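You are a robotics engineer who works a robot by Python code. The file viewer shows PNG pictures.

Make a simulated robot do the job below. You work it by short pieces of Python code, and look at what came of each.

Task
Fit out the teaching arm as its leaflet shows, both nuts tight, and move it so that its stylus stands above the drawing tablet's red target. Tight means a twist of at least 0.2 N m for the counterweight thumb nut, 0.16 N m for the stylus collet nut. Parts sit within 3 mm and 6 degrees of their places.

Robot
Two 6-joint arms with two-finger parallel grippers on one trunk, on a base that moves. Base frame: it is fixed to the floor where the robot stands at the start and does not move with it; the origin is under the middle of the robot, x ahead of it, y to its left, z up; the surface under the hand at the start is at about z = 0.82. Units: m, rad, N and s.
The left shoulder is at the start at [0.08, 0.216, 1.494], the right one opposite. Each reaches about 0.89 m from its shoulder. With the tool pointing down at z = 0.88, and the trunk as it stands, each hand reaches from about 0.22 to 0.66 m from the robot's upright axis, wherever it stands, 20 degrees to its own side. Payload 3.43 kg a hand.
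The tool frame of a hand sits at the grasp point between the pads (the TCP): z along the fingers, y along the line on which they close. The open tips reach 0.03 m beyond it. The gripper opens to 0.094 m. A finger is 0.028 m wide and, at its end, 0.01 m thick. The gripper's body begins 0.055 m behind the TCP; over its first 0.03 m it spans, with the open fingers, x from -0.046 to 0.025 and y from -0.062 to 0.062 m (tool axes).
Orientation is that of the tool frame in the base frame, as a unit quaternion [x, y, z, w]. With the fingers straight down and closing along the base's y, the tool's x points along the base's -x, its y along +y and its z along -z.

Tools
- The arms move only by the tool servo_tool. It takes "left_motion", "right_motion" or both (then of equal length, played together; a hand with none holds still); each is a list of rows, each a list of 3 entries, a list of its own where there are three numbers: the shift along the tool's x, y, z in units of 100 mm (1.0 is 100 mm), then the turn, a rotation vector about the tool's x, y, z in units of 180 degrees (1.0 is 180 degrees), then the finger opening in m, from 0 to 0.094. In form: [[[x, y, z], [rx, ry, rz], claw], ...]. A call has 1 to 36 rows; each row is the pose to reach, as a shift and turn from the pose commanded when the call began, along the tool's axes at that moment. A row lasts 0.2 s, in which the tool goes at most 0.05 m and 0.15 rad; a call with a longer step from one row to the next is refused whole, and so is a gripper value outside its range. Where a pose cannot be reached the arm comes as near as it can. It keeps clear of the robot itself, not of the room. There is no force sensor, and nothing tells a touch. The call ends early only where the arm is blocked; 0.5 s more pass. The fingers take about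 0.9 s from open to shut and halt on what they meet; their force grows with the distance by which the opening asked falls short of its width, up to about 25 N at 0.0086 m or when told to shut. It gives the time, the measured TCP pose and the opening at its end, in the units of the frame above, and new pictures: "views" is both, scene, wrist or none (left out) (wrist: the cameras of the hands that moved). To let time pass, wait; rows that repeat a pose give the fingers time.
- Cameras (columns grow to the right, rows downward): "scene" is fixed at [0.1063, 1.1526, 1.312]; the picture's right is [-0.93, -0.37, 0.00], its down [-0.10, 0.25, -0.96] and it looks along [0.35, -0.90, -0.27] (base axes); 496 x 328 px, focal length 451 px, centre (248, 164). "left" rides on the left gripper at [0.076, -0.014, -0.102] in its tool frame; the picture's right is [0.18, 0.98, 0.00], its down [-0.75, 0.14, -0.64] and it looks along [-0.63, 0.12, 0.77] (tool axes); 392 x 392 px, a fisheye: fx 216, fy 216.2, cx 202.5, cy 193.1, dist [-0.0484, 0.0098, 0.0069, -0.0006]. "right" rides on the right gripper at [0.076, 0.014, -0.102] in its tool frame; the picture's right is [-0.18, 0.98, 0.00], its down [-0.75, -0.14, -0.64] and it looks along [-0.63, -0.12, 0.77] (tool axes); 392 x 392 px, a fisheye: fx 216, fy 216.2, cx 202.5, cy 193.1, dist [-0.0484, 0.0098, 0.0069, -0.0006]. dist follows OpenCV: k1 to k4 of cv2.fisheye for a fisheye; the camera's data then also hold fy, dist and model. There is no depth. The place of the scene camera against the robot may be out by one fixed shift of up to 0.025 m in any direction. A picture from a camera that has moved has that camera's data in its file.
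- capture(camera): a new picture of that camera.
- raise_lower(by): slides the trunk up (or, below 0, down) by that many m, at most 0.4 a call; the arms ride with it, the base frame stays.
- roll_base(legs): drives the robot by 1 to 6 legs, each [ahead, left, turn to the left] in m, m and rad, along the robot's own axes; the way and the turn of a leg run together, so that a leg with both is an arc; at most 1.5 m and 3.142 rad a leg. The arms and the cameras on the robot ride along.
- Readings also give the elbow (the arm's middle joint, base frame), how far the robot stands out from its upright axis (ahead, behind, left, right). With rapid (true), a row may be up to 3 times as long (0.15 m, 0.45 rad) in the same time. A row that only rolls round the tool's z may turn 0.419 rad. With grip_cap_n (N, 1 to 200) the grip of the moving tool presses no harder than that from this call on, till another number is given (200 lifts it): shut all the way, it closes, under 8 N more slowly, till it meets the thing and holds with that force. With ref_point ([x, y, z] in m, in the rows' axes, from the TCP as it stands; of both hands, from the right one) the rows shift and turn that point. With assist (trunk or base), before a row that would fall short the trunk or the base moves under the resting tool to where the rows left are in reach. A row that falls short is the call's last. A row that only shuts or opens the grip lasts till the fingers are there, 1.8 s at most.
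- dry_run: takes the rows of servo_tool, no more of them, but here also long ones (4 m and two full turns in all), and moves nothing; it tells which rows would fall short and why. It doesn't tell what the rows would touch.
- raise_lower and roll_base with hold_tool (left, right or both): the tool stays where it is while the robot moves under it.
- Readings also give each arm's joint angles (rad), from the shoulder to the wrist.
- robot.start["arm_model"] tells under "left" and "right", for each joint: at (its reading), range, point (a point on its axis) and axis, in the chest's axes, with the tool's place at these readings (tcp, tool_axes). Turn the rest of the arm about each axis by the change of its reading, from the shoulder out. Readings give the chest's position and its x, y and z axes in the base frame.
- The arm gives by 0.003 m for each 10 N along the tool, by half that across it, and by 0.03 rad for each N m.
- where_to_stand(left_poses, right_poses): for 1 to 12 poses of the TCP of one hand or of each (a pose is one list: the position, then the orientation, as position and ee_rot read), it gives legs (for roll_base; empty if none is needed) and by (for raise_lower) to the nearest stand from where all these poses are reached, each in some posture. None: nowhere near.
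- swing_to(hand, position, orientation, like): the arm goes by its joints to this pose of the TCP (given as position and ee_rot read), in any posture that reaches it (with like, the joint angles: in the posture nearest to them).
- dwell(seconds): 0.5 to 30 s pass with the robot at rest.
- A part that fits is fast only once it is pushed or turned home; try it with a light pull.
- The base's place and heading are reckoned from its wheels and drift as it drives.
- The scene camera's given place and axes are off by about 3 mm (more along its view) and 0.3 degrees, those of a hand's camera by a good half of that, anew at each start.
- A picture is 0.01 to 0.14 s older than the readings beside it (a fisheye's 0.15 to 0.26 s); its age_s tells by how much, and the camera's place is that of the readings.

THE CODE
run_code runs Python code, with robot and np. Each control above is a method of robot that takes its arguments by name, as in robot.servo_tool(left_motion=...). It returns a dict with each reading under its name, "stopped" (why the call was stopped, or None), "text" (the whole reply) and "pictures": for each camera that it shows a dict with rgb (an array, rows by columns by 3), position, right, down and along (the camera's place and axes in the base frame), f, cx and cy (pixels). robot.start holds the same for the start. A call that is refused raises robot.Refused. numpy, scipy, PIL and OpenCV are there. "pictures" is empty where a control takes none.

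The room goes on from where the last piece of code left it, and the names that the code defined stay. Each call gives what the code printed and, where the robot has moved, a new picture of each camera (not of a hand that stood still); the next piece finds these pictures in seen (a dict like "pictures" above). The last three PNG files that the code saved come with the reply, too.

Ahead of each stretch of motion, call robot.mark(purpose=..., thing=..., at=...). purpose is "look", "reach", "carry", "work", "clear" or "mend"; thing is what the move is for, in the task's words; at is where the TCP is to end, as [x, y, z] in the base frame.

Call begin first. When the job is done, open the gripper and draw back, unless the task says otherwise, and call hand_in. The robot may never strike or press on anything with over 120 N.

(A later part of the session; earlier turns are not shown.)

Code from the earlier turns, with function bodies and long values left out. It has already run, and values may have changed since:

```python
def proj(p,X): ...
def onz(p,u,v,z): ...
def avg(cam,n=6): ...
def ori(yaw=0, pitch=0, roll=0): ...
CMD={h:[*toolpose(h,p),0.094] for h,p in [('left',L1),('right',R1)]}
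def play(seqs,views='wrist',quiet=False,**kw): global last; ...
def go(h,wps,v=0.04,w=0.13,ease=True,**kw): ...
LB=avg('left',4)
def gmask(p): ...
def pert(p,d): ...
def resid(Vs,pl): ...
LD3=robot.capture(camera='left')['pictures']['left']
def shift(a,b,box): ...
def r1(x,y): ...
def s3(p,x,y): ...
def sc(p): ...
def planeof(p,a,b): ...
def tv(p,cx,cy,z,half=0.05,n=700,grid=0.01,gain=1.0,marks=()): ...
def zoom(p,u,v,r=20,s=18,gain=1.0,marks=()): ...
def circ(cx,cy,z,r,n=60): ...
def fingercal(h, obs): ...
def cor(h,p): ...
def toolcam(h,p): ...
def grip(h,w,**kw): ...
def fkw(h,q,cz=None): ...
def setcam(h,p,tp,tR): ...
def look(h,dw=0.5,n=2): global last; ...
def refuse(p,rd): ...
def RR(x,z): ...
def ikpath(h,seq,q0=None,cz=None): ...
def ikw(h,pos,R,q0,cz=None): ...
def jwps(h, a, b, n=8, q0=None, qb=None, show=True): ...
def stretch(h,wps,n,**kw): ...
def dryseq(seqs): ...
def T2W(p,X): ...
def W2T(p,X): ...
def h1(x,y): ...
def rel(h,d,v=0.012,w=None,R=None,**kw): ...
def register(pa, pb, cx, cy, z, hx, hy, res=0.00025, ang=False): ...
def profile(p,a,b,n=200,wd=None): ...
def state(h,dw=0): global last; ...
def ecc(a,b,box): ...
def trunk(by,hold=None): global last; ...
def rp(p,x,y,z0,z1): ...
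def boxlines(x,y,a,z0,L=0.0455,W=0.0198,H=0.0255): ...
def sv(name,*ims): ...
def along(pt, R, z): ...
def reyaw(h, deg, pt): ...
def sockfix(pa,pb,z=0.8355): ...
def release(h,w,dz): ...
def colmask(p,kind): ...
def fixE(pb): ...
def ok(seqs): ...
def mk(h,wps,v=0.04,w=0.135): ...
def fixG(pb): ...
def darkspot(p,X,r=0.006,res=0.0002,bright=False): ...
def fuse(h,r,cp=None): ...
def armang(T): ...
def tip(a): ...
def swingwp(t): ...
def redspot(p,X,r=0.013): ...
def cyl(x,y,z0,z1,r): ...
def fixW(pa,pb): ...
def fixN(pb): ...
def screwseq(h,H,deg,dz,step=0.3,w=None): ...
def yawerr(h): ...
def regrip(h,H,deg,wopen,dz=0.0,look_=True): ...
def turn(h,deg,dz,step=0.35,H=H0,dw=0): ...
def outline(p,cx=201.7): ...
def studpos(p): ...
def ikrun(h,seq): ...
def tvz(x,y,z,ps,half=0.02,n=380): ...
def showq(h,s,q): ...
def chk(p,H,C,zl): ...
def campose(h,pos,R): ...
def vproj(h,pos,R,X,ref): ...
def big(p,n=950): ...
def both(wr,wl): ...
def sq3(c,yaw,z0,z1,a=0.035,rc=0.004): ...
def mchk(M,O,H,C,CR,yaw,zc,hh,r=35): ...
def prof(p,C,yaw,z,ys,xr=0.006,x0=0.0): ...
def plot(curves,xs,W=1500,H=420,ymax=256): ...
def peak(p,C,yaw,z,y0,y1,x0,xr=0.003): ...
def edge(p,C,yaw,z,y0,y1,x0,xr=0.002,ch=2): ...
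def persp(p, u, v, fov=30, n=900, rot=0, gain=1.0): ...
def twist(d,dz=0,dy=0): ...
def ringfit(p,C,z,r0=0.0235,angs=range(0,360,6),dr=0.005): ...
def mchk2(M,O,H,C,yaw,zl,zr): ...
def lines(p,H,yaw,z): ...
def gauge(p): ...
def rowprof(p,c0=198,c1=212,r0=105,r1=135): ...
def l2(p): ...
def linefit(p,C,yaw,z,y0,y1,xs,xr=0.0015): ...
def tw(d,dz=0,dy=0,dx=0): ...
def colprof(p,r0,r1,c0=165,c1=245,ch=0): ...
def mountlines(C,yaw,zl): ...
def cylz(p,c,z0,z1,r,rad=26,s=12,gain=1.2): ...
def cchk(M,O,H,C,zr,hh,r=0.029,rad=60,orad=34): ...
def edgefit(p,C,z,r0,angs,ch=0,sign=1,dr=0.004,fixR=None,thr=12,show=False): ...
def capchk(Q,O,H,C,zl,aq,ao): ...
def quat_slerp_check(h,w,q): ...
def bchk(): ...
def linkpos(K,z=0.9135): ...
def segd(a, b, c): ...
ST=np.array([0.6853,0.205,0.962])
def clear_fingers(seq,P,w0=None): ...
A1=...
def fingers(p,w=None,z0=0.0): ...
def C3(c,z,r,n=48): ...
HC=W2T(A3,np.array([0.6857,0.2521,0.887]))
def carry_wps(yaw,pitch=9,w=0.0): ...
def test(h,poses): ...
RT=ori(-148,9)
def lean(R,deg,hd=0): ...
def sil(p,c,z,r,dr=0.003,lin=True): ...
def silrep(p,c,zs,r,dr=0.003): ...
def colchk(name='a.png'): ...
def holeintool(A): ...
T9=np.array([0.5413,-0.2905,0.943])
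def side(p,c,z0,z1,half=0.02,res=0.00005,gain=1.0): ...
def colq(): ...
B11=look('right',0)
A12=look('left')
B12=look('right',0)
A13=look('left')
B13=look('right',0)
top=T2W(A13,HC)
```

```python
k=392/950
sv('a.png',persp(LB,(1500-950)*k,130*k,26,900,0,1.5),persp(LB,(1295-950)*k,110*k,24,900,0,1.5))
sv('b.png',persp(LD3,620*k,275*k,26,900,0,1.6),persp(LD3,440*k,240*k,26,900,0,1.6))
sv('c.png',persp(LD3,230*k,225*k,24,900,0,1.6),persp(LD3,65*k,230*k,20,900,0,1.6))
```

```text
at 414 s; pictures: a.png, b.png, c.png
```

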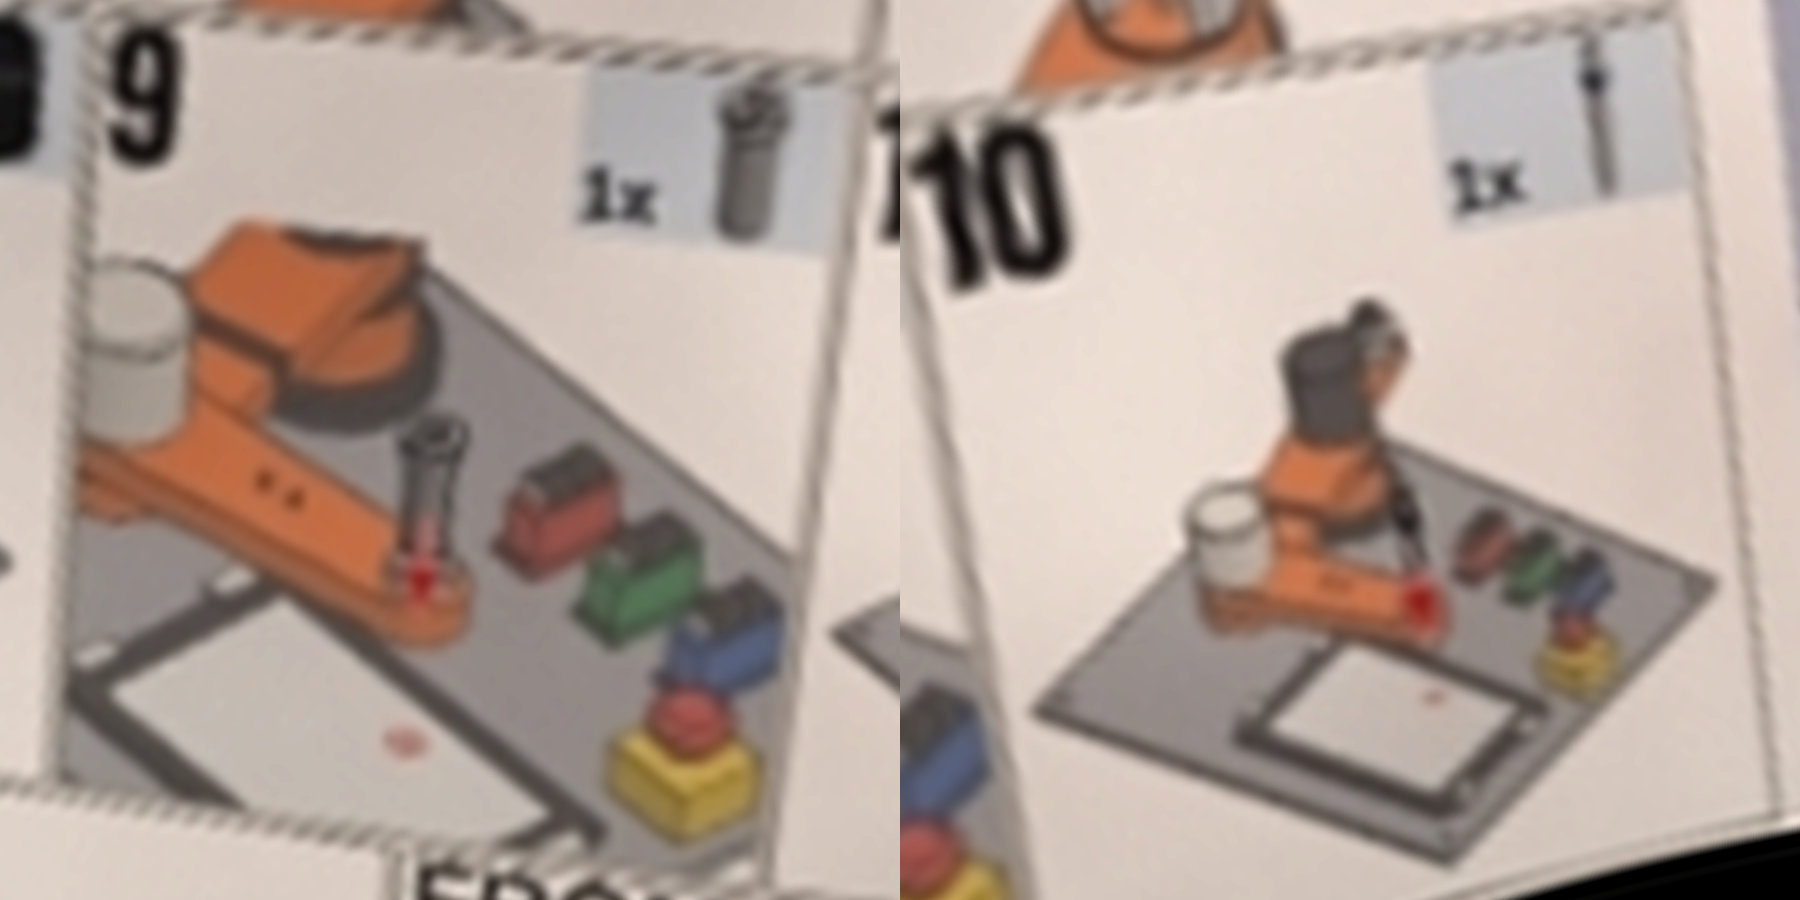

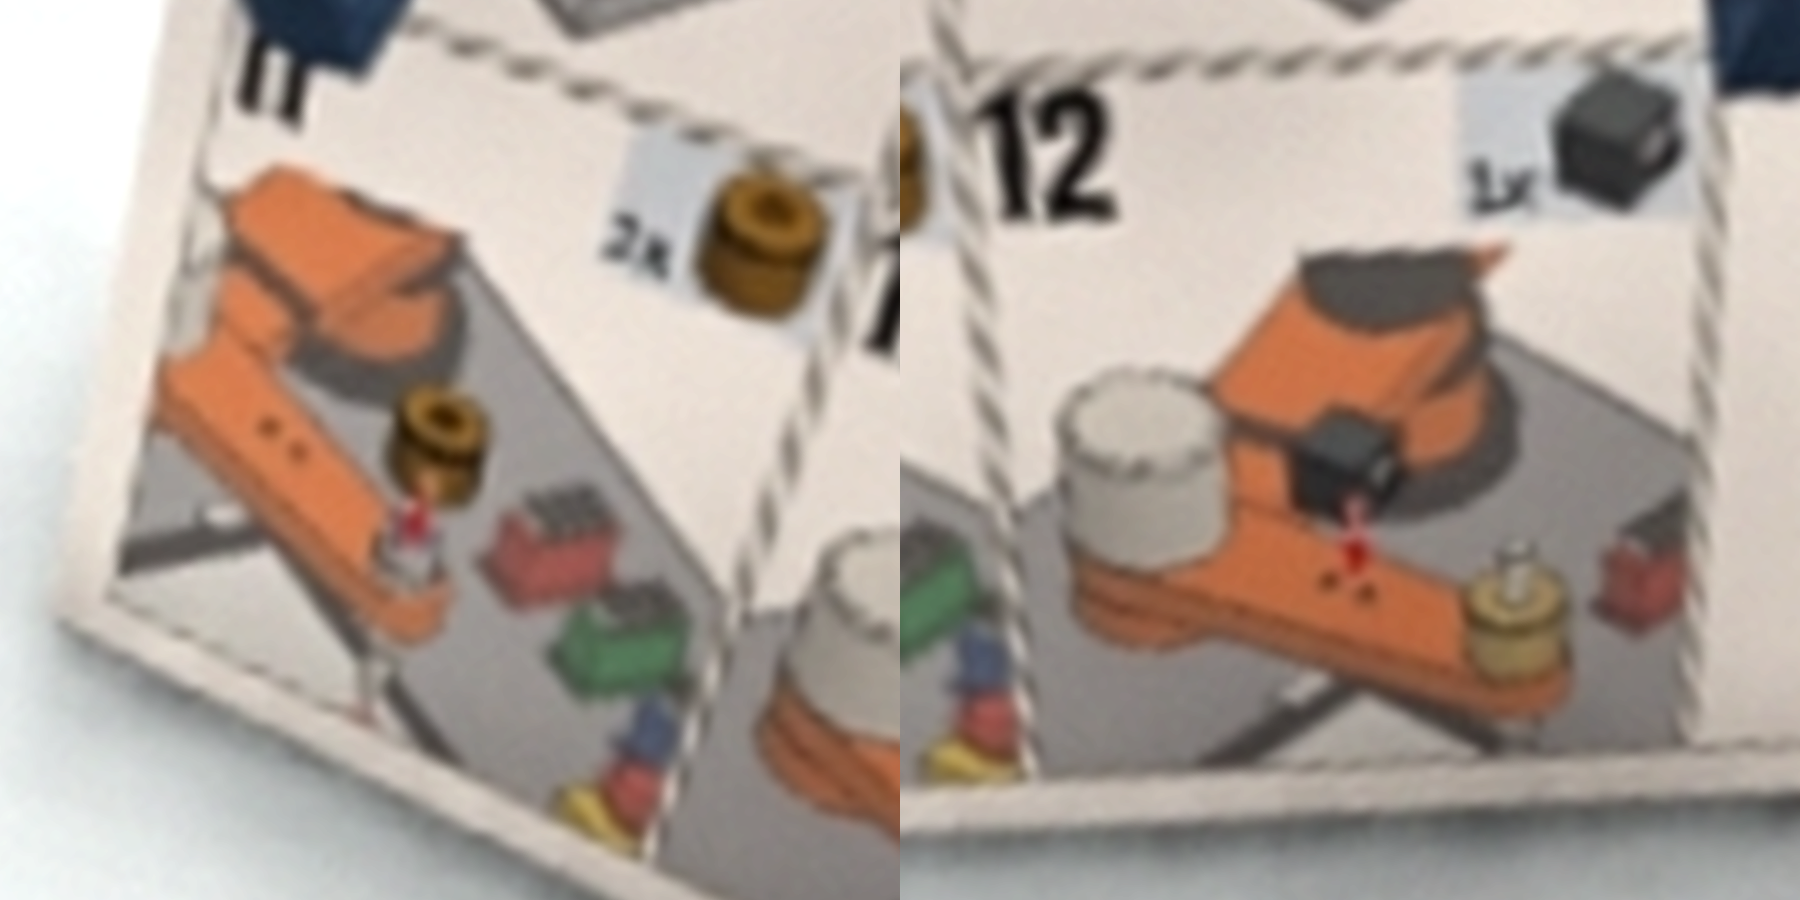

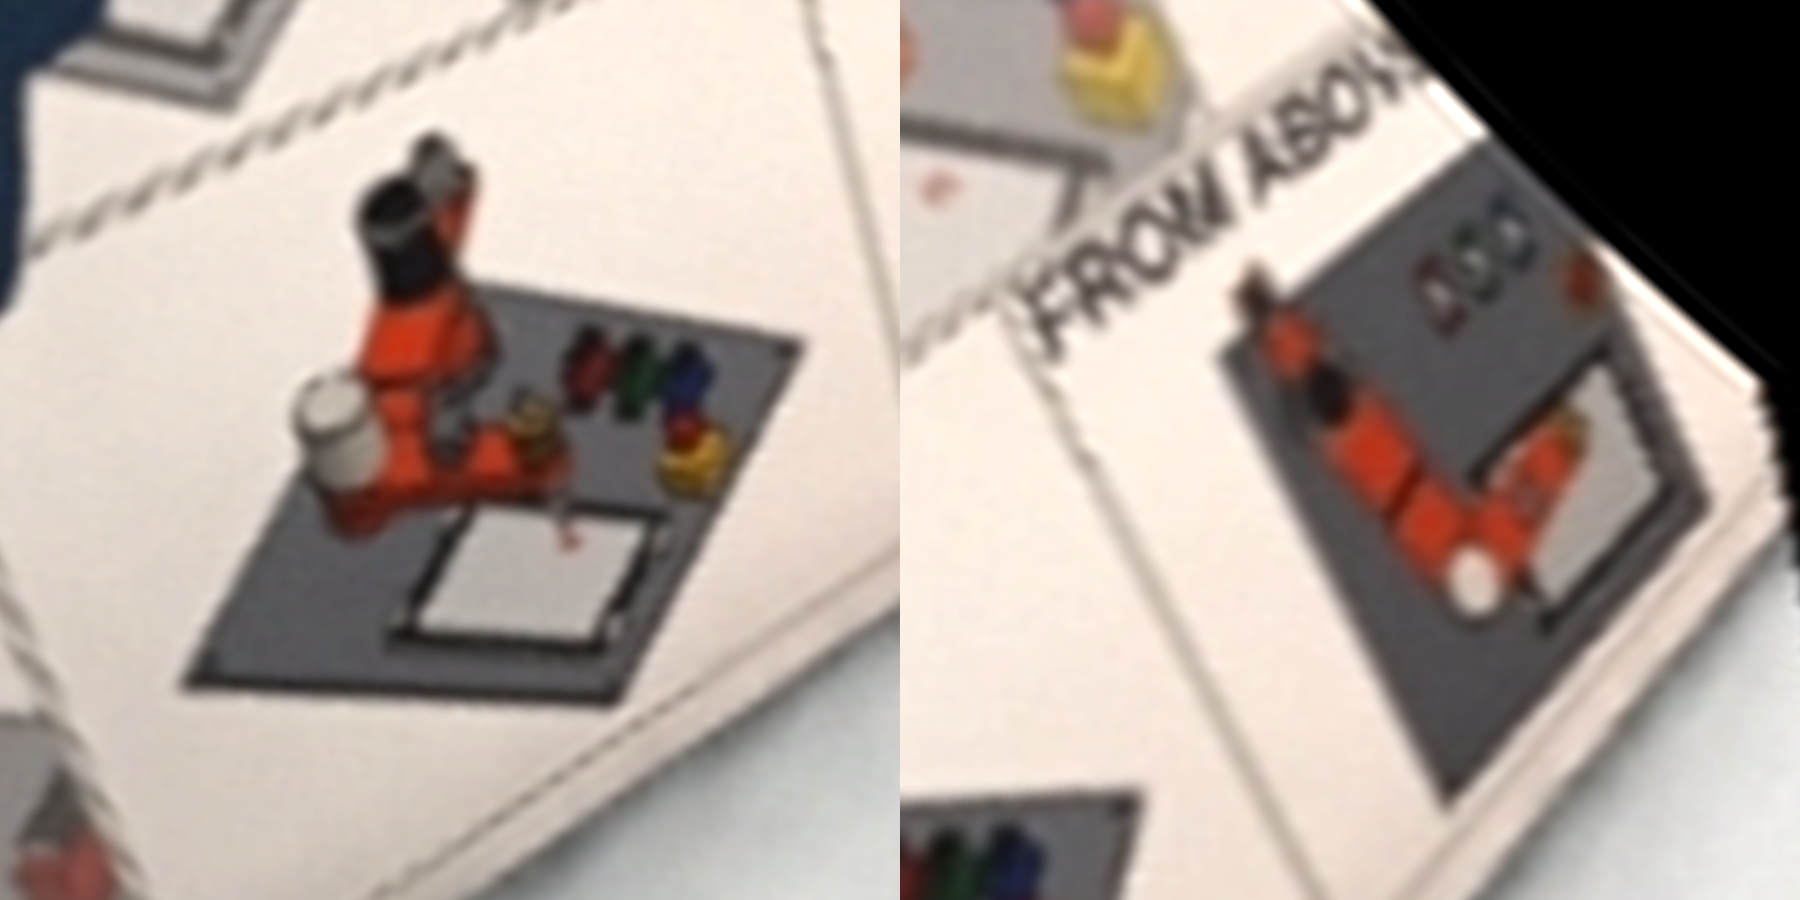

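```python
T9=np.array([0.5412,-0.2912,0.9535])
for pitch in (15,20,25,30,35):
  for yaw in (-60,-90,-110,-125,-140):
    R=ori(yaw,pitch); o=[]
    for ztip in (1.0825,0.966):
        pos=np.r_[T9[:2],ztip]-R@np.array([0,0,0.03]); r=ikw('left',pos,R,[-0.9,0.3,0,1.5,0,-1.7,-1.0])
        o.append('%s e%.3f r%.3f'%(np.round(r[0],2)[[1,3,4,5]],r[1],np.hypot(*r[2][:2])))
    print(pitch,yaw,o)
print()
for pitch in (25,30):
  for yaw in (20,0,-30,-60):
    R=ori(yaw,pitch); o=[]
    for ztip in (0.942,1.0):
        pos=np.r_[ST[:2],ztip]-R@np.array([0,0,0.03]); r=ikw('left',pos,R,[0,0.3,0,1.5,0,-1.7,0])
        o.append('%s e%.3f r%.3f'%(np.round(r[0],2)[[1,3,4,5]],r[1],np.hypot(*r[2][:2])))
    print(pitch,yaw,o)
```

```text
15 -60 ['[ 0.31  1.9   0.02 -1.95] e0.000 r0.190', '[ 0.2   1.67  0.02 -1.61] e0.000 r0.191']
15 -90 ['[ 0.34  1.86  0.18 -1.98] e0.000 r0.201', '[ 0.23  1.63  0.16 -1.65] e0.000 r0.198']
15 -110 ['[ 0.36  1.8   0.26 -2.01] e0.004 r0.208', '[ 0.27  1.56  0.23 -1.7 ] e0.000 r0.203']
15 -125 ['[ 0.38  1.75  0.29 -2.01] e0.013 r0.213', '[ 0.32  1.5   0.26 -1.75] e0.000 r0.207']
15 -140 ['[ 0.41  1.7   0.31 -2.01] e0.022 r0.216', '[ 0.36  1.44  0.27 -1.8 ] e0.000 r0.211']
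20 -60 ['[ 0.25  1.96  0.03 -1.87] e0.000 r0.190', '[ 0.14  1.72  0.03 -1.52] e0.000 r0.195']
20 -90 ['[ 0.29  1.91  0.24 -1.92] e0.000 r0.203', '[ 0.18  1.67  0.22 -1.58] e0.000 r0.202']
20 -110 ['[ 0.34  1.82  0.34 -1.98] e0.000 r0.213', '[ 0.24  1.58  0.31 -1.66] e0.000 r0.207']
20 -125 ['[ 0.38  1.75  0.39 -2.01] e0.006 r0.219', '[ 0.3   1.5   0.35 -1.73] e0.000 r0.212']
20 -140 ['[ 0.41  1.68  0.41 -2.01] e0.019 r0.223', '[ 0.36  1.42  0.36 -1.79] e0.000 r0.217']
25 -60 ['[ 0.2   2.02  0.04 -1.78] e0.000 r0.192', '[ 0.09  1.77  0.04 -1.42] e0.000 r0.200']
25 -90 ['[ 0.25  1.94  0.3  -1.85] e0.000 r0.206', '[ 0.14  1.7   0.29 -1.51] e0.000 r0.206']
25 -110 ['[ 0.31  1.84  0.42 -1.93] e0.000 r0.216', '[ 0.22  1.6   0.39 -1.62] e0.000 r0.211']
25 -125 ['[ 0.38  1.75  0.48 -2.  ] e0.000 r0.225', '[ 0.29  1.5   0.44 -1.7 ] e0.000 r0.216']
25 -140 ['[ 0.41  1.66  0.51 -2.01] e0.015 r0.230', '[ 0.36  1.39  0.44 -1.78] e0.000 r0.224']
30 -60 ['[ 0.14  2.06  0.05 -1.68] e0.000 r0.196', '[ 0.03  1.8   0.05 -1.31] e0.000 r0.207']
30 -90 ['[ 0.2   1.97  0.36 -1.77] e0.000 r0.208', '[ 0.1   1.72  0.36 -1.44] e0.000 r0.210']
30 -110 ['[ 0.28  1.85  0.51 -1.88] e0.000 r0.219', '[ 0.2   1.6   0.48 -1.58] e0.000 r0.215']
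30 -125 ['[ 0.36  1.74  0.57 -1.97] e0.000 r0.229', '[ 0.28  1.48  0.52 -1.68] e0.000 r0.221']
30 -140 ['[ 0.42  1.63  0.6  -2.01] e0.011 r0.235', '[ 0.37  1.35  0.53 -1.77] e0.000 r0.230']
35 -60 ['[ 0.08  2.1   0.06 -1.56] e0.000 r0.202', '[-0.02  1.82  0.07 -1.2 ] e0.000 r0.215']
35 -90 ['[ 0.16  2.    0.43 -1.69] e0.000 r0.211', '[ 0.07  1.73  0.44 -1.36] e0.000 r0.213']
35 -110 ['[ 0.26  1.86  0.59 -1.83] e0.000 r0.221', '[ 0.18  1.59  0.57 -1.53] e0.000 r0.217']
35 -125 ['[ 0.34  1.73  0.66 -1.93] e0.000 r0.233', '[ 0.27  1.46  0.61 -1.66] e0.000 r0.225']
35 -140 ['[ 0.42  1.59  0.69 -2.01] e0.006 r0.243', '[ 0.38  1.3   0.61 -1.76] e0.000 r0.237']

25 20 ['[-0.07  1.87 -0.07 -1.37] e0.000 r0.236', '[-0.04  2.02 -0.06 -1.55] e0.000 r0.243']
25 0 ['[-0.06  1.86  0.13 -1.38] e0.000 r0.239', '[-0.03  2.01  0.12 -1.56] e0.000 r0.246']
25 -30 ['[ 0.02  1.77  0.35 -1.53] e0.000 r0.263', '[ 0.05  1.92  0.35 -1.7 ] e0.000 r0.271']
25 -60 ['[ 0.15  1.61  0.44 -1.72] e0.000 r0.304', '[ 0.18  1.76  0.46 -1.88] e0.000 r0.311']
30 20 ['[-0.12  1.89 -0.08 -1.25] e0.000 r0.226', '[-0.09  2.04 -0.08 -1.44] e0.000 r0.231']
30 0 ['[-0.11  1.88  0.16 -1.27] e0.000 r0.227', '[-0.08  2.04  0.16 -1.45] e0.000 r0.234']
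30 -30 ['[-0.01  1.77  0.43 -1.47] e0.000 r0.255', '[ 0.02  1.93  0.43 -1.63] e0.000 r0.263']
30 -60 ['[ 0.15  1.58  0.53 -1.7 ] e0.000 r0.305', '[ 0.17  1.74  0.55 -1.86] e0.000 r0.311']
at 414 s; pictures: none, as the robot has not moved
```

```python
robot.mark(purpose='carry',thing='silver collet',at=[0.544,-0.2887,0.9755])
rel('left',[0,0,-0.0052],v=0.003)
robot.mark(purpose='clear',thing='silver collet',at=[0.55,-0.275,1.01])
grip('left',0.04)
RS=ori(-20,28)
pS=np.r_[ST[:2],0.945]-RS@np.array([0,0,0.03])
pre=pS-RS@np.array([0,0,0.04])
p=CMD['left'][0].copy()
wps=[(p+[0.002,0.003,0.028],RT,0.04,0.02),((0.595,-0.15,1.035),lean(ori(-110,12),10,-30),0.04),((0.615,0.05,1.035),ori(-50,26),0.036),(pre+[-0.012,-0.012,0.012],ori(-24,28),0.034),(pre,RS,0.034,0.02)]
s=mk('left',wps); print(len(s),pS,pre)
WC=np.array([0.521,-0.133,0.988]); BC=np.array([0.6965,-0.0933,0.98])
print(clear_fingers(s,ST).round(3),clear_fingers(s,WC).min(),clear_fingers(s,BC).min())
print(ok({'left':s}))
```

```text
left width 0.0399 t 416.1
21 [0.67206523 0.20981706 0.97148843] [0.65441887 0.21623981 1.00680633]
[0.455 0.453 0.436 0.413 0.391 0.371 0.352 0.332 0.307 0.276 0.246 0.218
 0.192 0.169 0.149 0.117 0.079 0.049 0.036 0.032 0.03 ] 0.04682190205457387 0.0649657285181004
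True
at 416 s; pictures: scene, left
```

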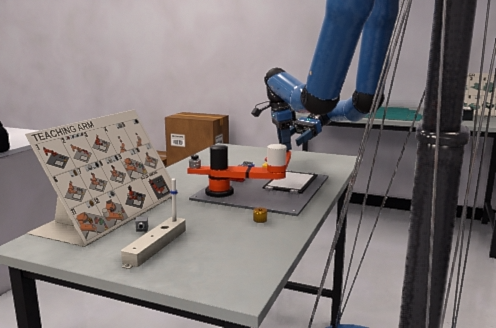

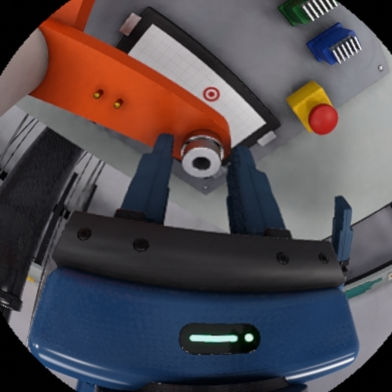

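```python
A14=look('left',0,6)
robot.mark(purpose='reach',thing='stylus',at=pre.round(4).tolist())
play({'left':s},views=None)
A15=look('left'); B15=look('right',0,6); S15=avg('scene',8)
u,v=proj(A15,ST-[0,0,0.02]); us,vs=proj(S15,ST-[0,0,0.05])
mk_=[C3(ST,0.962,0.005),C3(ST,0.937,0.009),C3(ST,0.929,0.009),C3(ST,0.852,0.005)]
u2,v2=proj(B15,T9)
sv('a.png',zoom(A15,u,v-25,60,7,1.2,mk_),zoom(S15,us,vs,35,12,1.1,mk_))
sv('b.png',zoom(B15,u2,v2,30,12,1.0,[C3(T9,0.9535,0.0125)]),tv(A14,T9[0],T9[1],0.9535,0.02,720,0.005,1.0,[(T9[0],T9[1],0.0125)]))
```

```text
left look tcp [ 0.5441 -0.2888  0.9744] err [-0.8  3.2  0.4] spread [[-0.7, 1.0, -0.1], [-0.4, -0.7, -0.2], [1.1, -0.3, 0.3]] rot [-0.09 -0.26  0.15] w 0.0399 t 416.1
left t 420.7 cmd [0.6544 0.2162 1.0068] err cam mm [-3.6  5.3 -0.1] err read [-3.6  5.3 -0.1] rot deg [ 0.01 -0.33  0.19] w 0.0346 q [0.469, -0.065, 0.0, 1.963, 0.349, -1.545, -0.757] chest z 1.483
left look tcp [0.6504 0.2211 1.0061] err [-4.   4.9 -0.7] spread [[0.4, 0.2, 0.8], [-0.1, -0.7, -0.5], [-0.3, 0.5, -0.3]] rot [ 0.14 -0.3   0.13] w 0.0346 t 421.2
right look tcp [ 0.5513 -0.4372  0.954 ] err [ 1.3 -2.2 -1. ] spread [[1.1, 0.4, -0.1], [-0.7, -0.5, -0.1], [-0.4, 0.0, 0.2]] rot [-0.17 -0.16  0.28] w 0.0702 t 421.2
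at 421 s; pictures: scene, left, a.png, b.png
```

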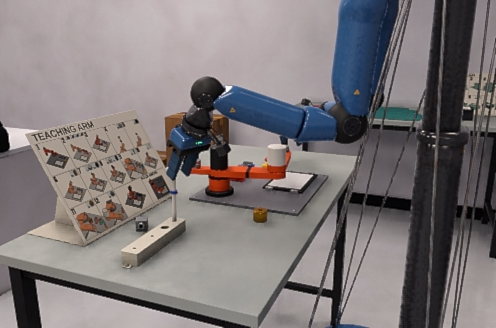

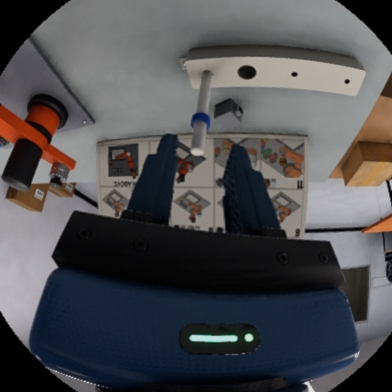

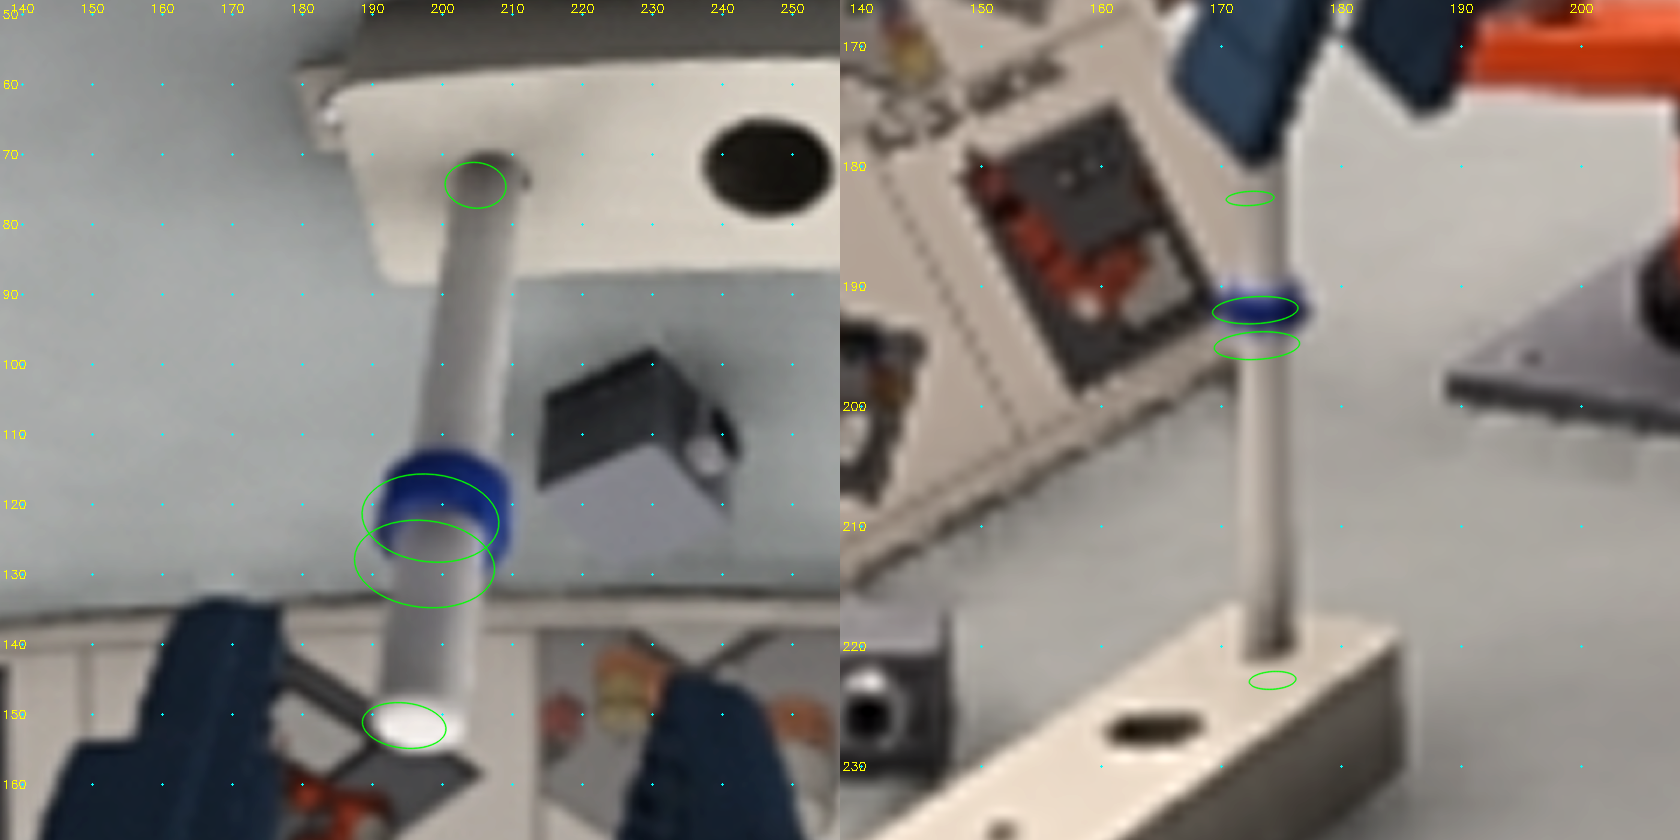

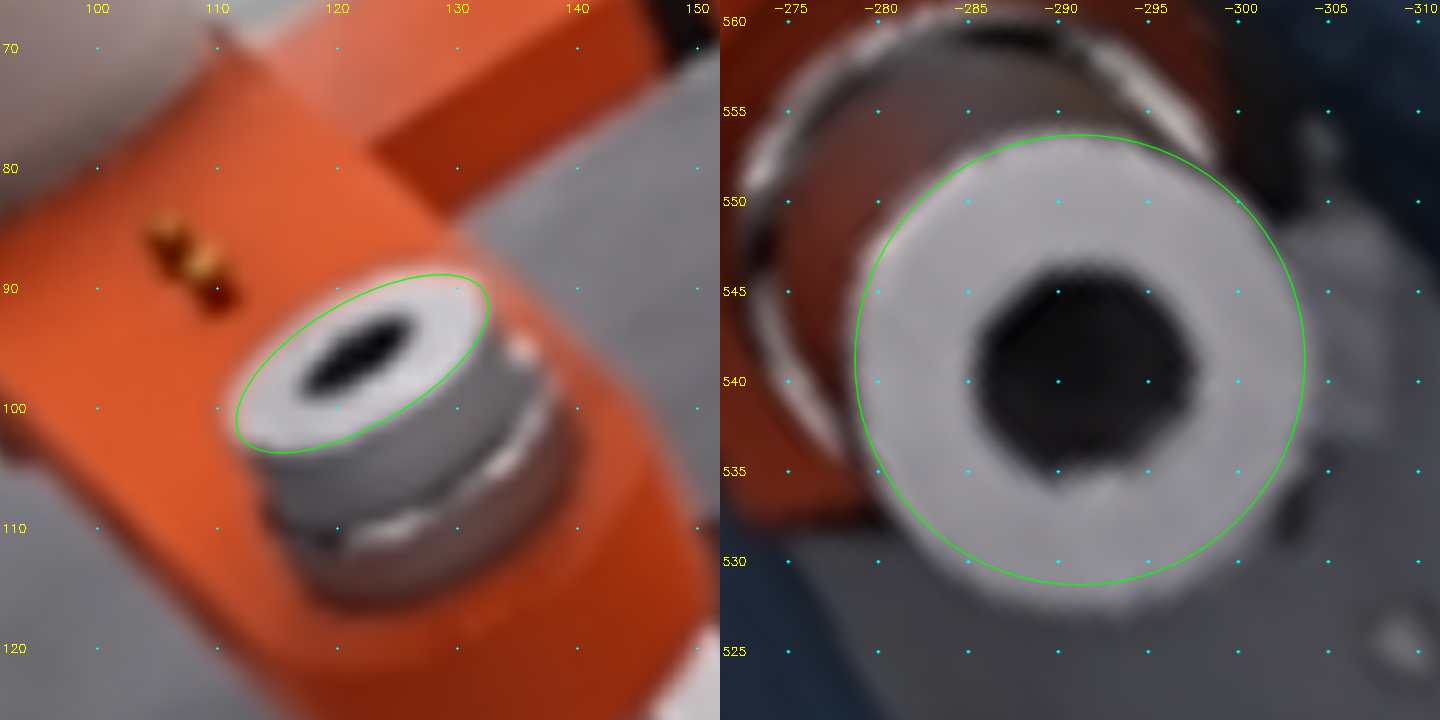

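```python
print('A15'); silrep(A15,ST,(0.86,0.875,0.89,0.905,0.945,0.952,0.958),0.0053,0.0035)
print('A1'); silrep(A1,ST,(0.875,0.885,0.895,0.905,0.915,0.942),0.0053,0.003)
print('A15 collar'); silrep(A15,ST,(0.925,0.927,0.929,0.931),0.0085,0.0035)
sv('a.png',side(A15,(0.6858,0.2065),0.84,0.975,0.02,0.00015,1.2),side(A1,(0.6858,0.2065),0.84,0.975,0.02,0.00015,1.3),side(S15,(0.6853,0.2065),0.847,0.982,0.02,0.00015,1.1))
```

```text
A15
  z 0.860 off -1.57 r 5.43 q 31
  z 0.875 off -1.45 r 5.16 q 23
  z 0.890 off -2.27 r 5.75 q 36
  z 0.905 off -2.07 r 5.79 q 42
  z 0.945 off -0.54 r 3.91 q 24
  z 0.952 off -0.47 r 4.16 q 30
  z 0.958 off -0.77 r 6.57 q 9
  e [-0.277 -0.961]
A1
  z 0.875 off 0.85 r 5.22 q 11
  z 0.885 off 0.67 r 4.45 q 4
  z 0.895 off 2.00 r 5.72 q 5
  z 0.905 off 2.31 r 5.52 q 9
  z 0.915 off 2.62 r 5.32 q 8
  z 0.942 off 2.57 r 5.62 q 8
  e [-0.994 -0.108]
A15 collar
  z 0.925 off -1.80 r 8.31 q 72
  z 0.927 off -1.75 r 8.53 q 70
  z 0.929 off -1.73 r 8.72 q 79
  z 0.931 off -1.83 r 8.75 q 77
  e [-0.277 -0.961]
at 421 s; pictures: a.png
```

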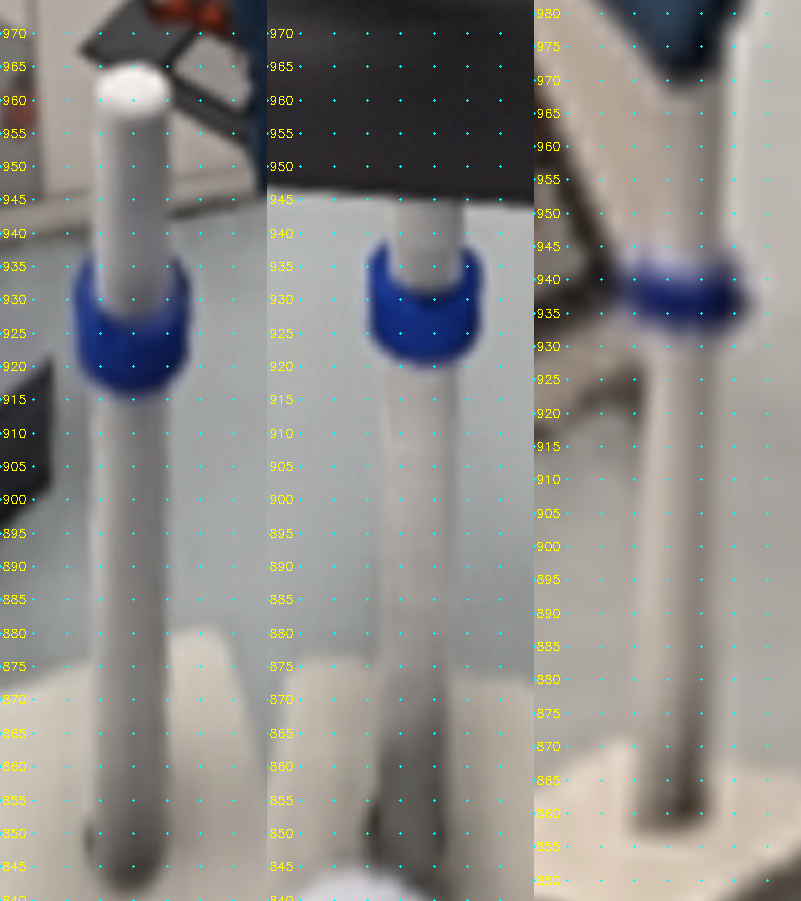

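```python
SP=np.array([0.6811,0.2081,0.954])
tgt=SP-RS@np.array([0,0,0.0205]); err=np.array([-0.0035,0.0045,0.0])
robot.mark(purpose='reach',thing='stylus',at=tgt.round(4).tolist())
go('left',[(tgt-err,RS,0.03,0.014)],views=None,quiet=True)
A16=look('left'); S16=avg('scene',8)
print(W2T(A16,SP))
silrep(A16,SP,(0.93,0.933,0.945,0.95,0.955),0.0055,0.004); silrep(A16,SP,(0.93,0.933),0.0085,0.003)
u,v=proj(A16,SP)
mk_=fingers(A16)+[C3(SP,0.964,0.0055),C3(SP+[0.0007,0,0],0.936,0.0085),C3(SP+[0.001,0,0],0.9275,0.0085)]
sv('a.png',zoom(A16,u,v-10,50,8,1.4,mk_),zoom(S16,174,185,20,20,1.1,mk_))
```

```text
left look tcp [0.6737 0.2115 0.9729] err [-1.8  4.6  0.8] spread [[0.6, 0.7, 0.2], [-1.0, -0.7, -0.7], [0.4, 0.0, 0.5]] rot [ 0.1  -0.31  0.14] w 0.031 t 422.9
[ 0.00182742 -0.00075681  0.02048139]
  z 0.930 off 0.02 r 8.12 q 87
  z 0.933 off -0.03 r 8.22 q 89
  z 0.945 off -0.05 r 5.32 q 101
  z 0.950 off 0.12 r 5.38 q 89
  z 0.955 off -0.07 r 5.27 q 32
  e [-0.241 -0.97 ]
  z 0.930 off 0.02 r 8.10 q 87
  z 0.933 off -0.03 r 8.21 q 89
  e [-0.241 -0.97 ]
at 423 s; pictures: scene, left, a.png
```

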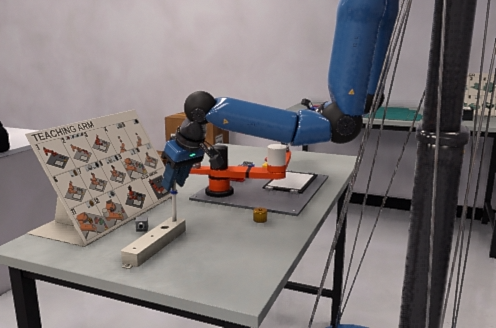

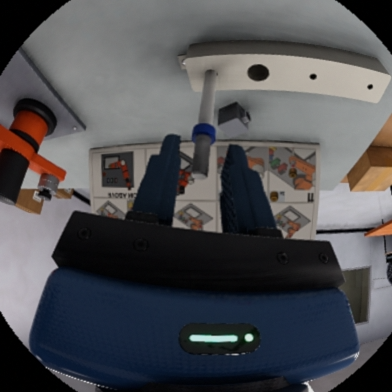

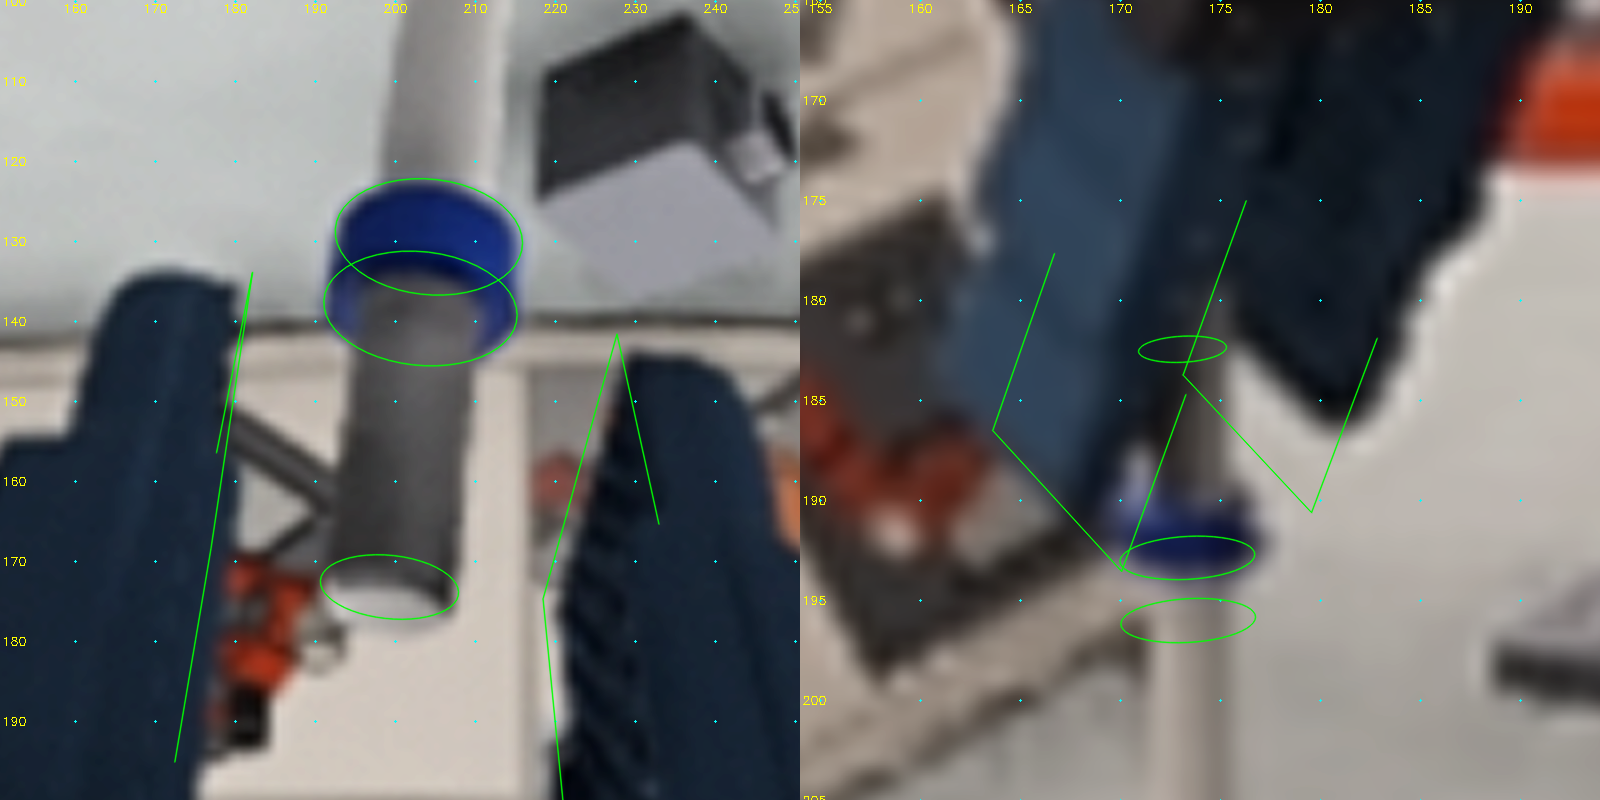

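```python
p=CMD['left'][0]+[-0.0013,-0.0007,-0.0005]
play({'left':[(p,RS,0.022),(p,RS,0.016)]},views=None,quiet=True)
grip('left',0.0)
A17=look('left')
print(W2T(A17,SP))
silrep(A17,SP,(0.86,0.87,0.88,0.89,0.90,0.91),0.0055,0.003); silrep(A17,SP,(0.929,0.932),0.0083,0.003)
silrep(A16,SP,(0.86,0.87,0.88,0.89,0.90,0.91),0.0055,0.003)
u,v=proj(A17,SP)
sv('a.png',zoom(A17,u,v-40,60,7,1.3,[C3(SP,0.964,0.0055),C3(SP+[0.0007,0,0],0.936,0.0085),C3(SP+[0.001,0,0],0.9275,0.0085)]))
```

```text
left width 0.0094 t 424.5
left look tcp [0.672  0.2102 0.9719] err [-2.2  4.   0.3] spread [[0.6, -0.5, -0.0], [-0.3, -0.3, -0.1], [-0.3, 0.9, 0.1]] rot [ 0.29 -0.39  0.13] w 0.0094 t 425.0
[0.00034003 0.00095093 0.02018372]
  z 0.860 off -0.22 r 5.98 q 44
  z 0.870 off 0.51 r 5.02 q 32
  z 0.880 off 1.07 r 4.43 q 22
  z 0.890 off 0.39 r 5.25 q 25
  z 0.900 off 0.36 r 5.58 q 55
  z 0.910 off 0.58 r 5.43 q 59
  e [-0.227 -0.974]
  z 0.929 off 0.76 r 8.31 q 84
  z 0.932 off 0.67 r 8.14 q 71
  e [-0.227 -0.974]
  z 0.860 off -0.41 r 5.23 q 18
  z 0.870 off 0.06 r 4.76 q 18
  z 0.880 off 0.22 r 4.62 q 25
  z 0.890 off 0.26 r 4.39 q 28
  z 0.900 off -0.45 r 5.30 q 26
  z 0.910 off -0.60 r 5.45 q 56
  e [-0.241 -0.97 ]
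at 425 s; pictures: scene, left, a.png
```

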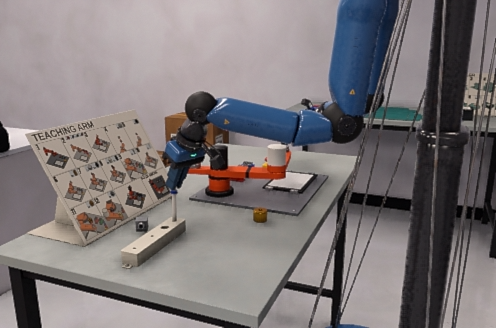

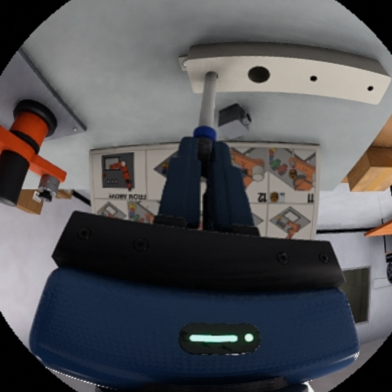

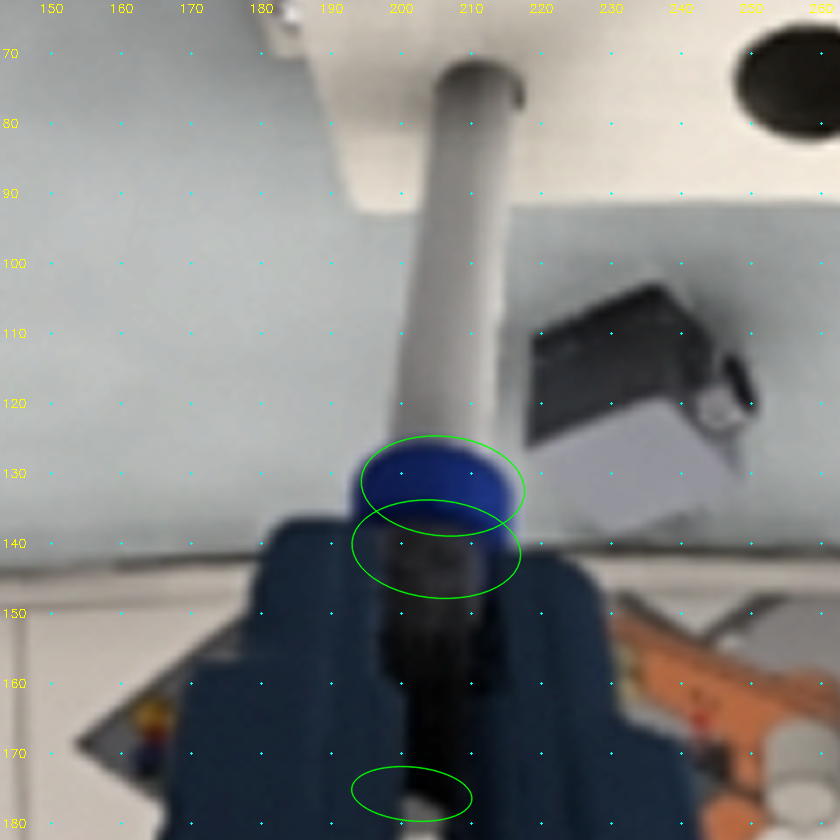

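```python
robot.mark(purpose='carry',thing='stylus',at=[0.535,-0.279,1.0])
p=CMD['left'][0].copy()
go('left',[(p+[-0.0003,0,0.01],RS,0.0,0.008),(p+[-0.001,0.0003,0.045],RS,0.0,0.016)],views=None,quiet=True)
A18=look('left',0.5,4); S18=avg('scene',8)
HS=np.array([0.0,0.0002,0.0205])
g=T2W(A18,HS); print(g)
sv('a.png',side(A18,g+[0.002,0,0],0.84,1.02,0.02,0.0002,1.2),side(S18,g+[0.002,0,0],0.847,1.027,0.02,0.0002,1.1),side(S15,g+[0.002,0,0],0.847,1.027,0.02,0.0002,1.1),zoom(A18,208,85,30,15,1.2))
```

```text
left look tcp [0.6705 0.2089 1.0173] err [-2.7  2.4  0.7] spread [[-0.2, -0.5, 0.6], [0.1, -0.3, -0.2], [0.2, 0.7, -0.4]] rot [ 0.17 -0.27  0.09] w 0.0095 t 426.8
[0.6797485  0.20582783 0.99926424]
at 427 s; pictures: scene, left, a.png
```

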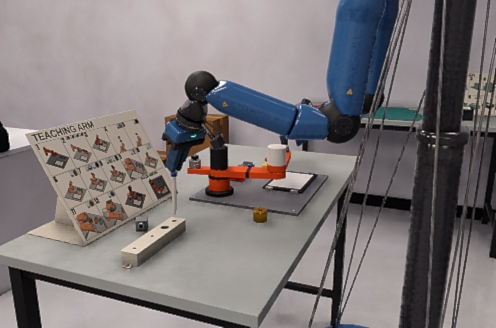

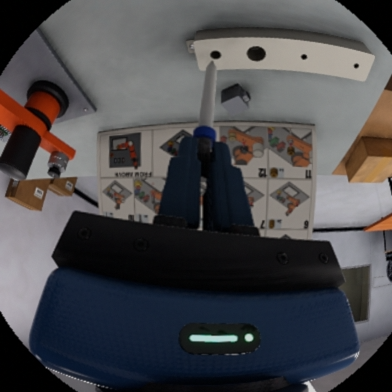

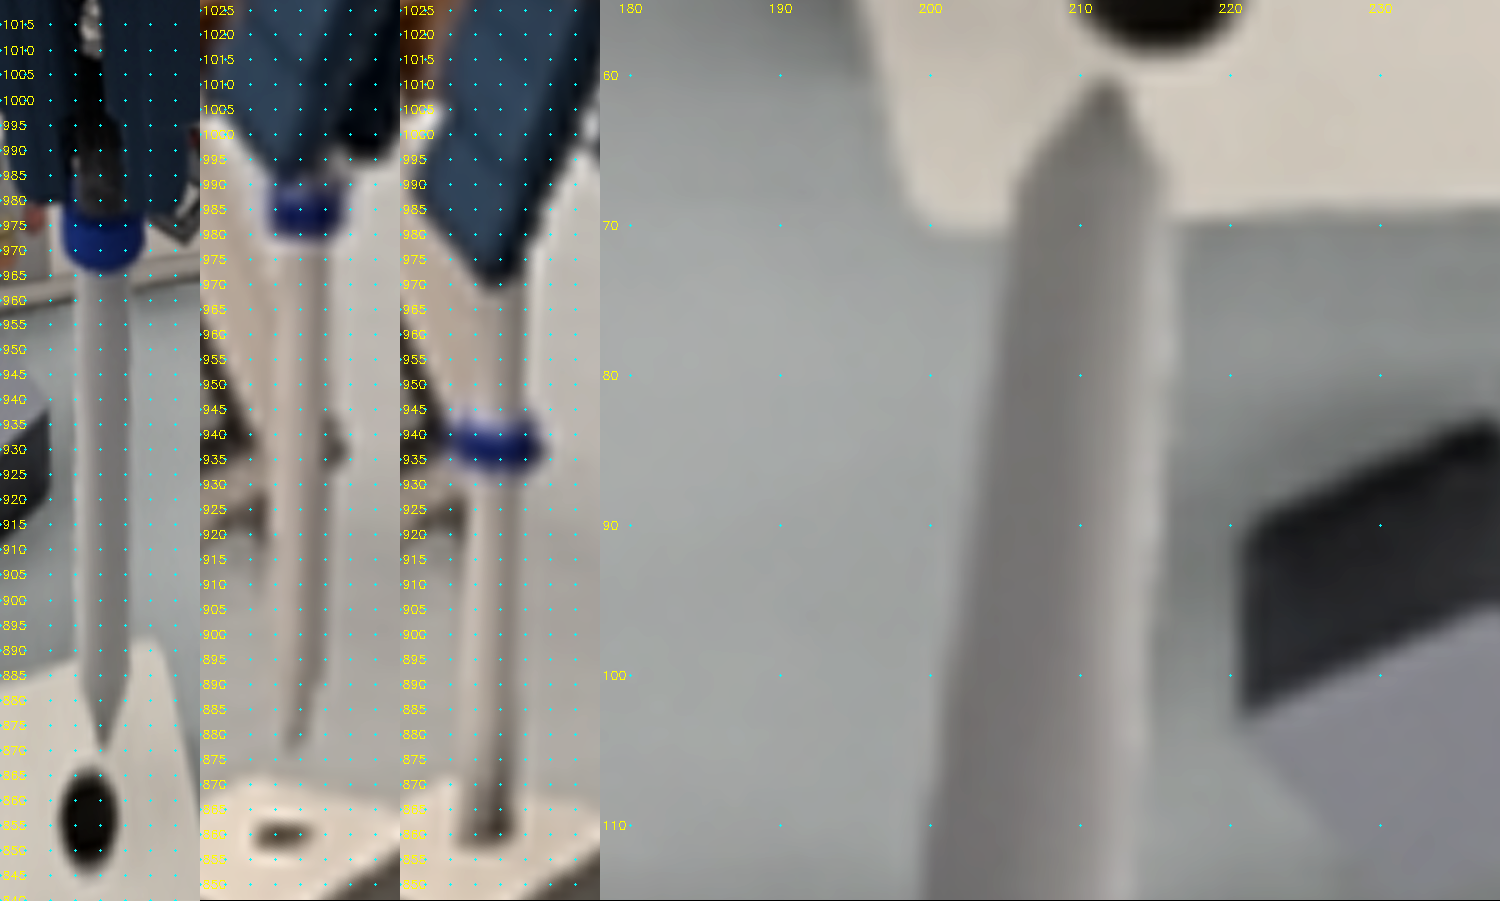

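```python
tipw=onz(A18,211.6,60.2,0.8685); print(tipw, tipw-g)
TS=W2T(A18,tipw); AXS=(TS-HS)/np.linalg.norm(TS-HS); print(TS,AXS,np.degrees(np.arctan2(AXS[0],AXS[2])))
T9=np.array([0.5406,-0.2912,0.9535])
RP=ori(-64,28)
pos=T9+[0,0,0.008]-RP@TS-np.array([-0.0005,0.002,0])
def at_tip(P,R): return np.array(P)-R@TS
R1,R2,R3=ori(-24,28),ori(-35,28),ori(-52,28)
wps=[(at_tip((0.665,0.17,0.895),R1),R1,0.0,0.03),(at_tip((0.625,0.02,0.945),R2),R2,0.0),(at_tip((0.603,-0.13,0.965),R3),R3,0.0),(pos+[0.018,0.04,0.008],ori(-62,28),0.0),(pos,RP,0.0,0.02)]
s=mk('left',wps); print(len(s))
for p,R,w in s: print((p+R@TS).round(3),end=' ')
if ok({'left':s}) and test('left',[s[5],s[10],s[-1],(pos+[-0.005,-0.005,0],RP,0.0),(pos+[-0.005,-0.005,-0.06],RP,0.0),(pos+[-0.005,-0.005,-0.115],RP,0.0)])[0]:
    play({'left':s},views=None)
    A19=look('left',0.5,4); B19=look('right',0,4)
    tp=T2W(A19,TS); print(tp)
    sv('a.png',side(A19,T9,0.925,1.085,0.02,0.00018,1.2),side(B19,T9,0.925,1.085,0.02,0.00018,1.2),tv(A19,T9[0],T9[1],0.9535,0.025,880,0.005,1.0,[(T9[0],T9[1],0.0125)]))
```

```text
[0.6825785  0.20473423 0.8685    ] [ 0.00283    -0.00109359 -0.13076424]
[ 0.05911446 -0.00044866  0.13717712] [ 0.45194739 -0.0049592   0.89203081] 26.86905195361239
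16
[0.68  0.194 0.874] [0.668 0.173 0.89 ] [0.657 0.141 0.905] [0.647 0.103 0.917] [0.637 0.065 0.93 ] [0.628 0.027 0.942] [ 0.62  -0.013  0.949] [ 0.614 -0.053  0.955] [ 0.608 -0.094  0.96 ] [ 0.6   -0.134  0.965] [ 0.588 -0.173  0.967] [ 0.574 -0.212  0.968] [ 0.561 -0.247  0.969] [ 0.552 -0.27   0.966] [ 0.544 -0.287  0.963] [ 0.541 -0.293  0.962] left t 430.4 cmd [ 0.5362 -0.282   1.1104] err cam mm [ 0.7 -0.3  2.5] err read [ 0.7 -0.3  2.5] rot deg [ 0.08 -0.38  0.48] w 0.0095 q [-0.929, 0.178, 0.0, 2.035, 0.079, -1.728, -0.147] chest z 1.483
left look tcp [ 0.5367 -0.2819  1.1127] err [0.6 0.1 2.3] spread [[0.5, -0.2, 0.2], [-1.1, -0.8, -0.2], [0.6, 0.9, -0.1]] rot [-0.01 -0.32  0.4 ] w 0.0095 t 430.9
right look tcp [ 0.5513 -0.4373  0.9539] err [ 1.3 -2.3 -1.1] spread [[1.0, 0.4, -0.1], [-0.7, -0.4, -0.1], [-0.3, -0.1, 0.2]] rot [-0.16 -0.16  0.28] w 0.0702 t 430.9
[ 0.54261697 -0.29309664  0.96381888]
at 431 s; pictures: scene, left, a.png
```

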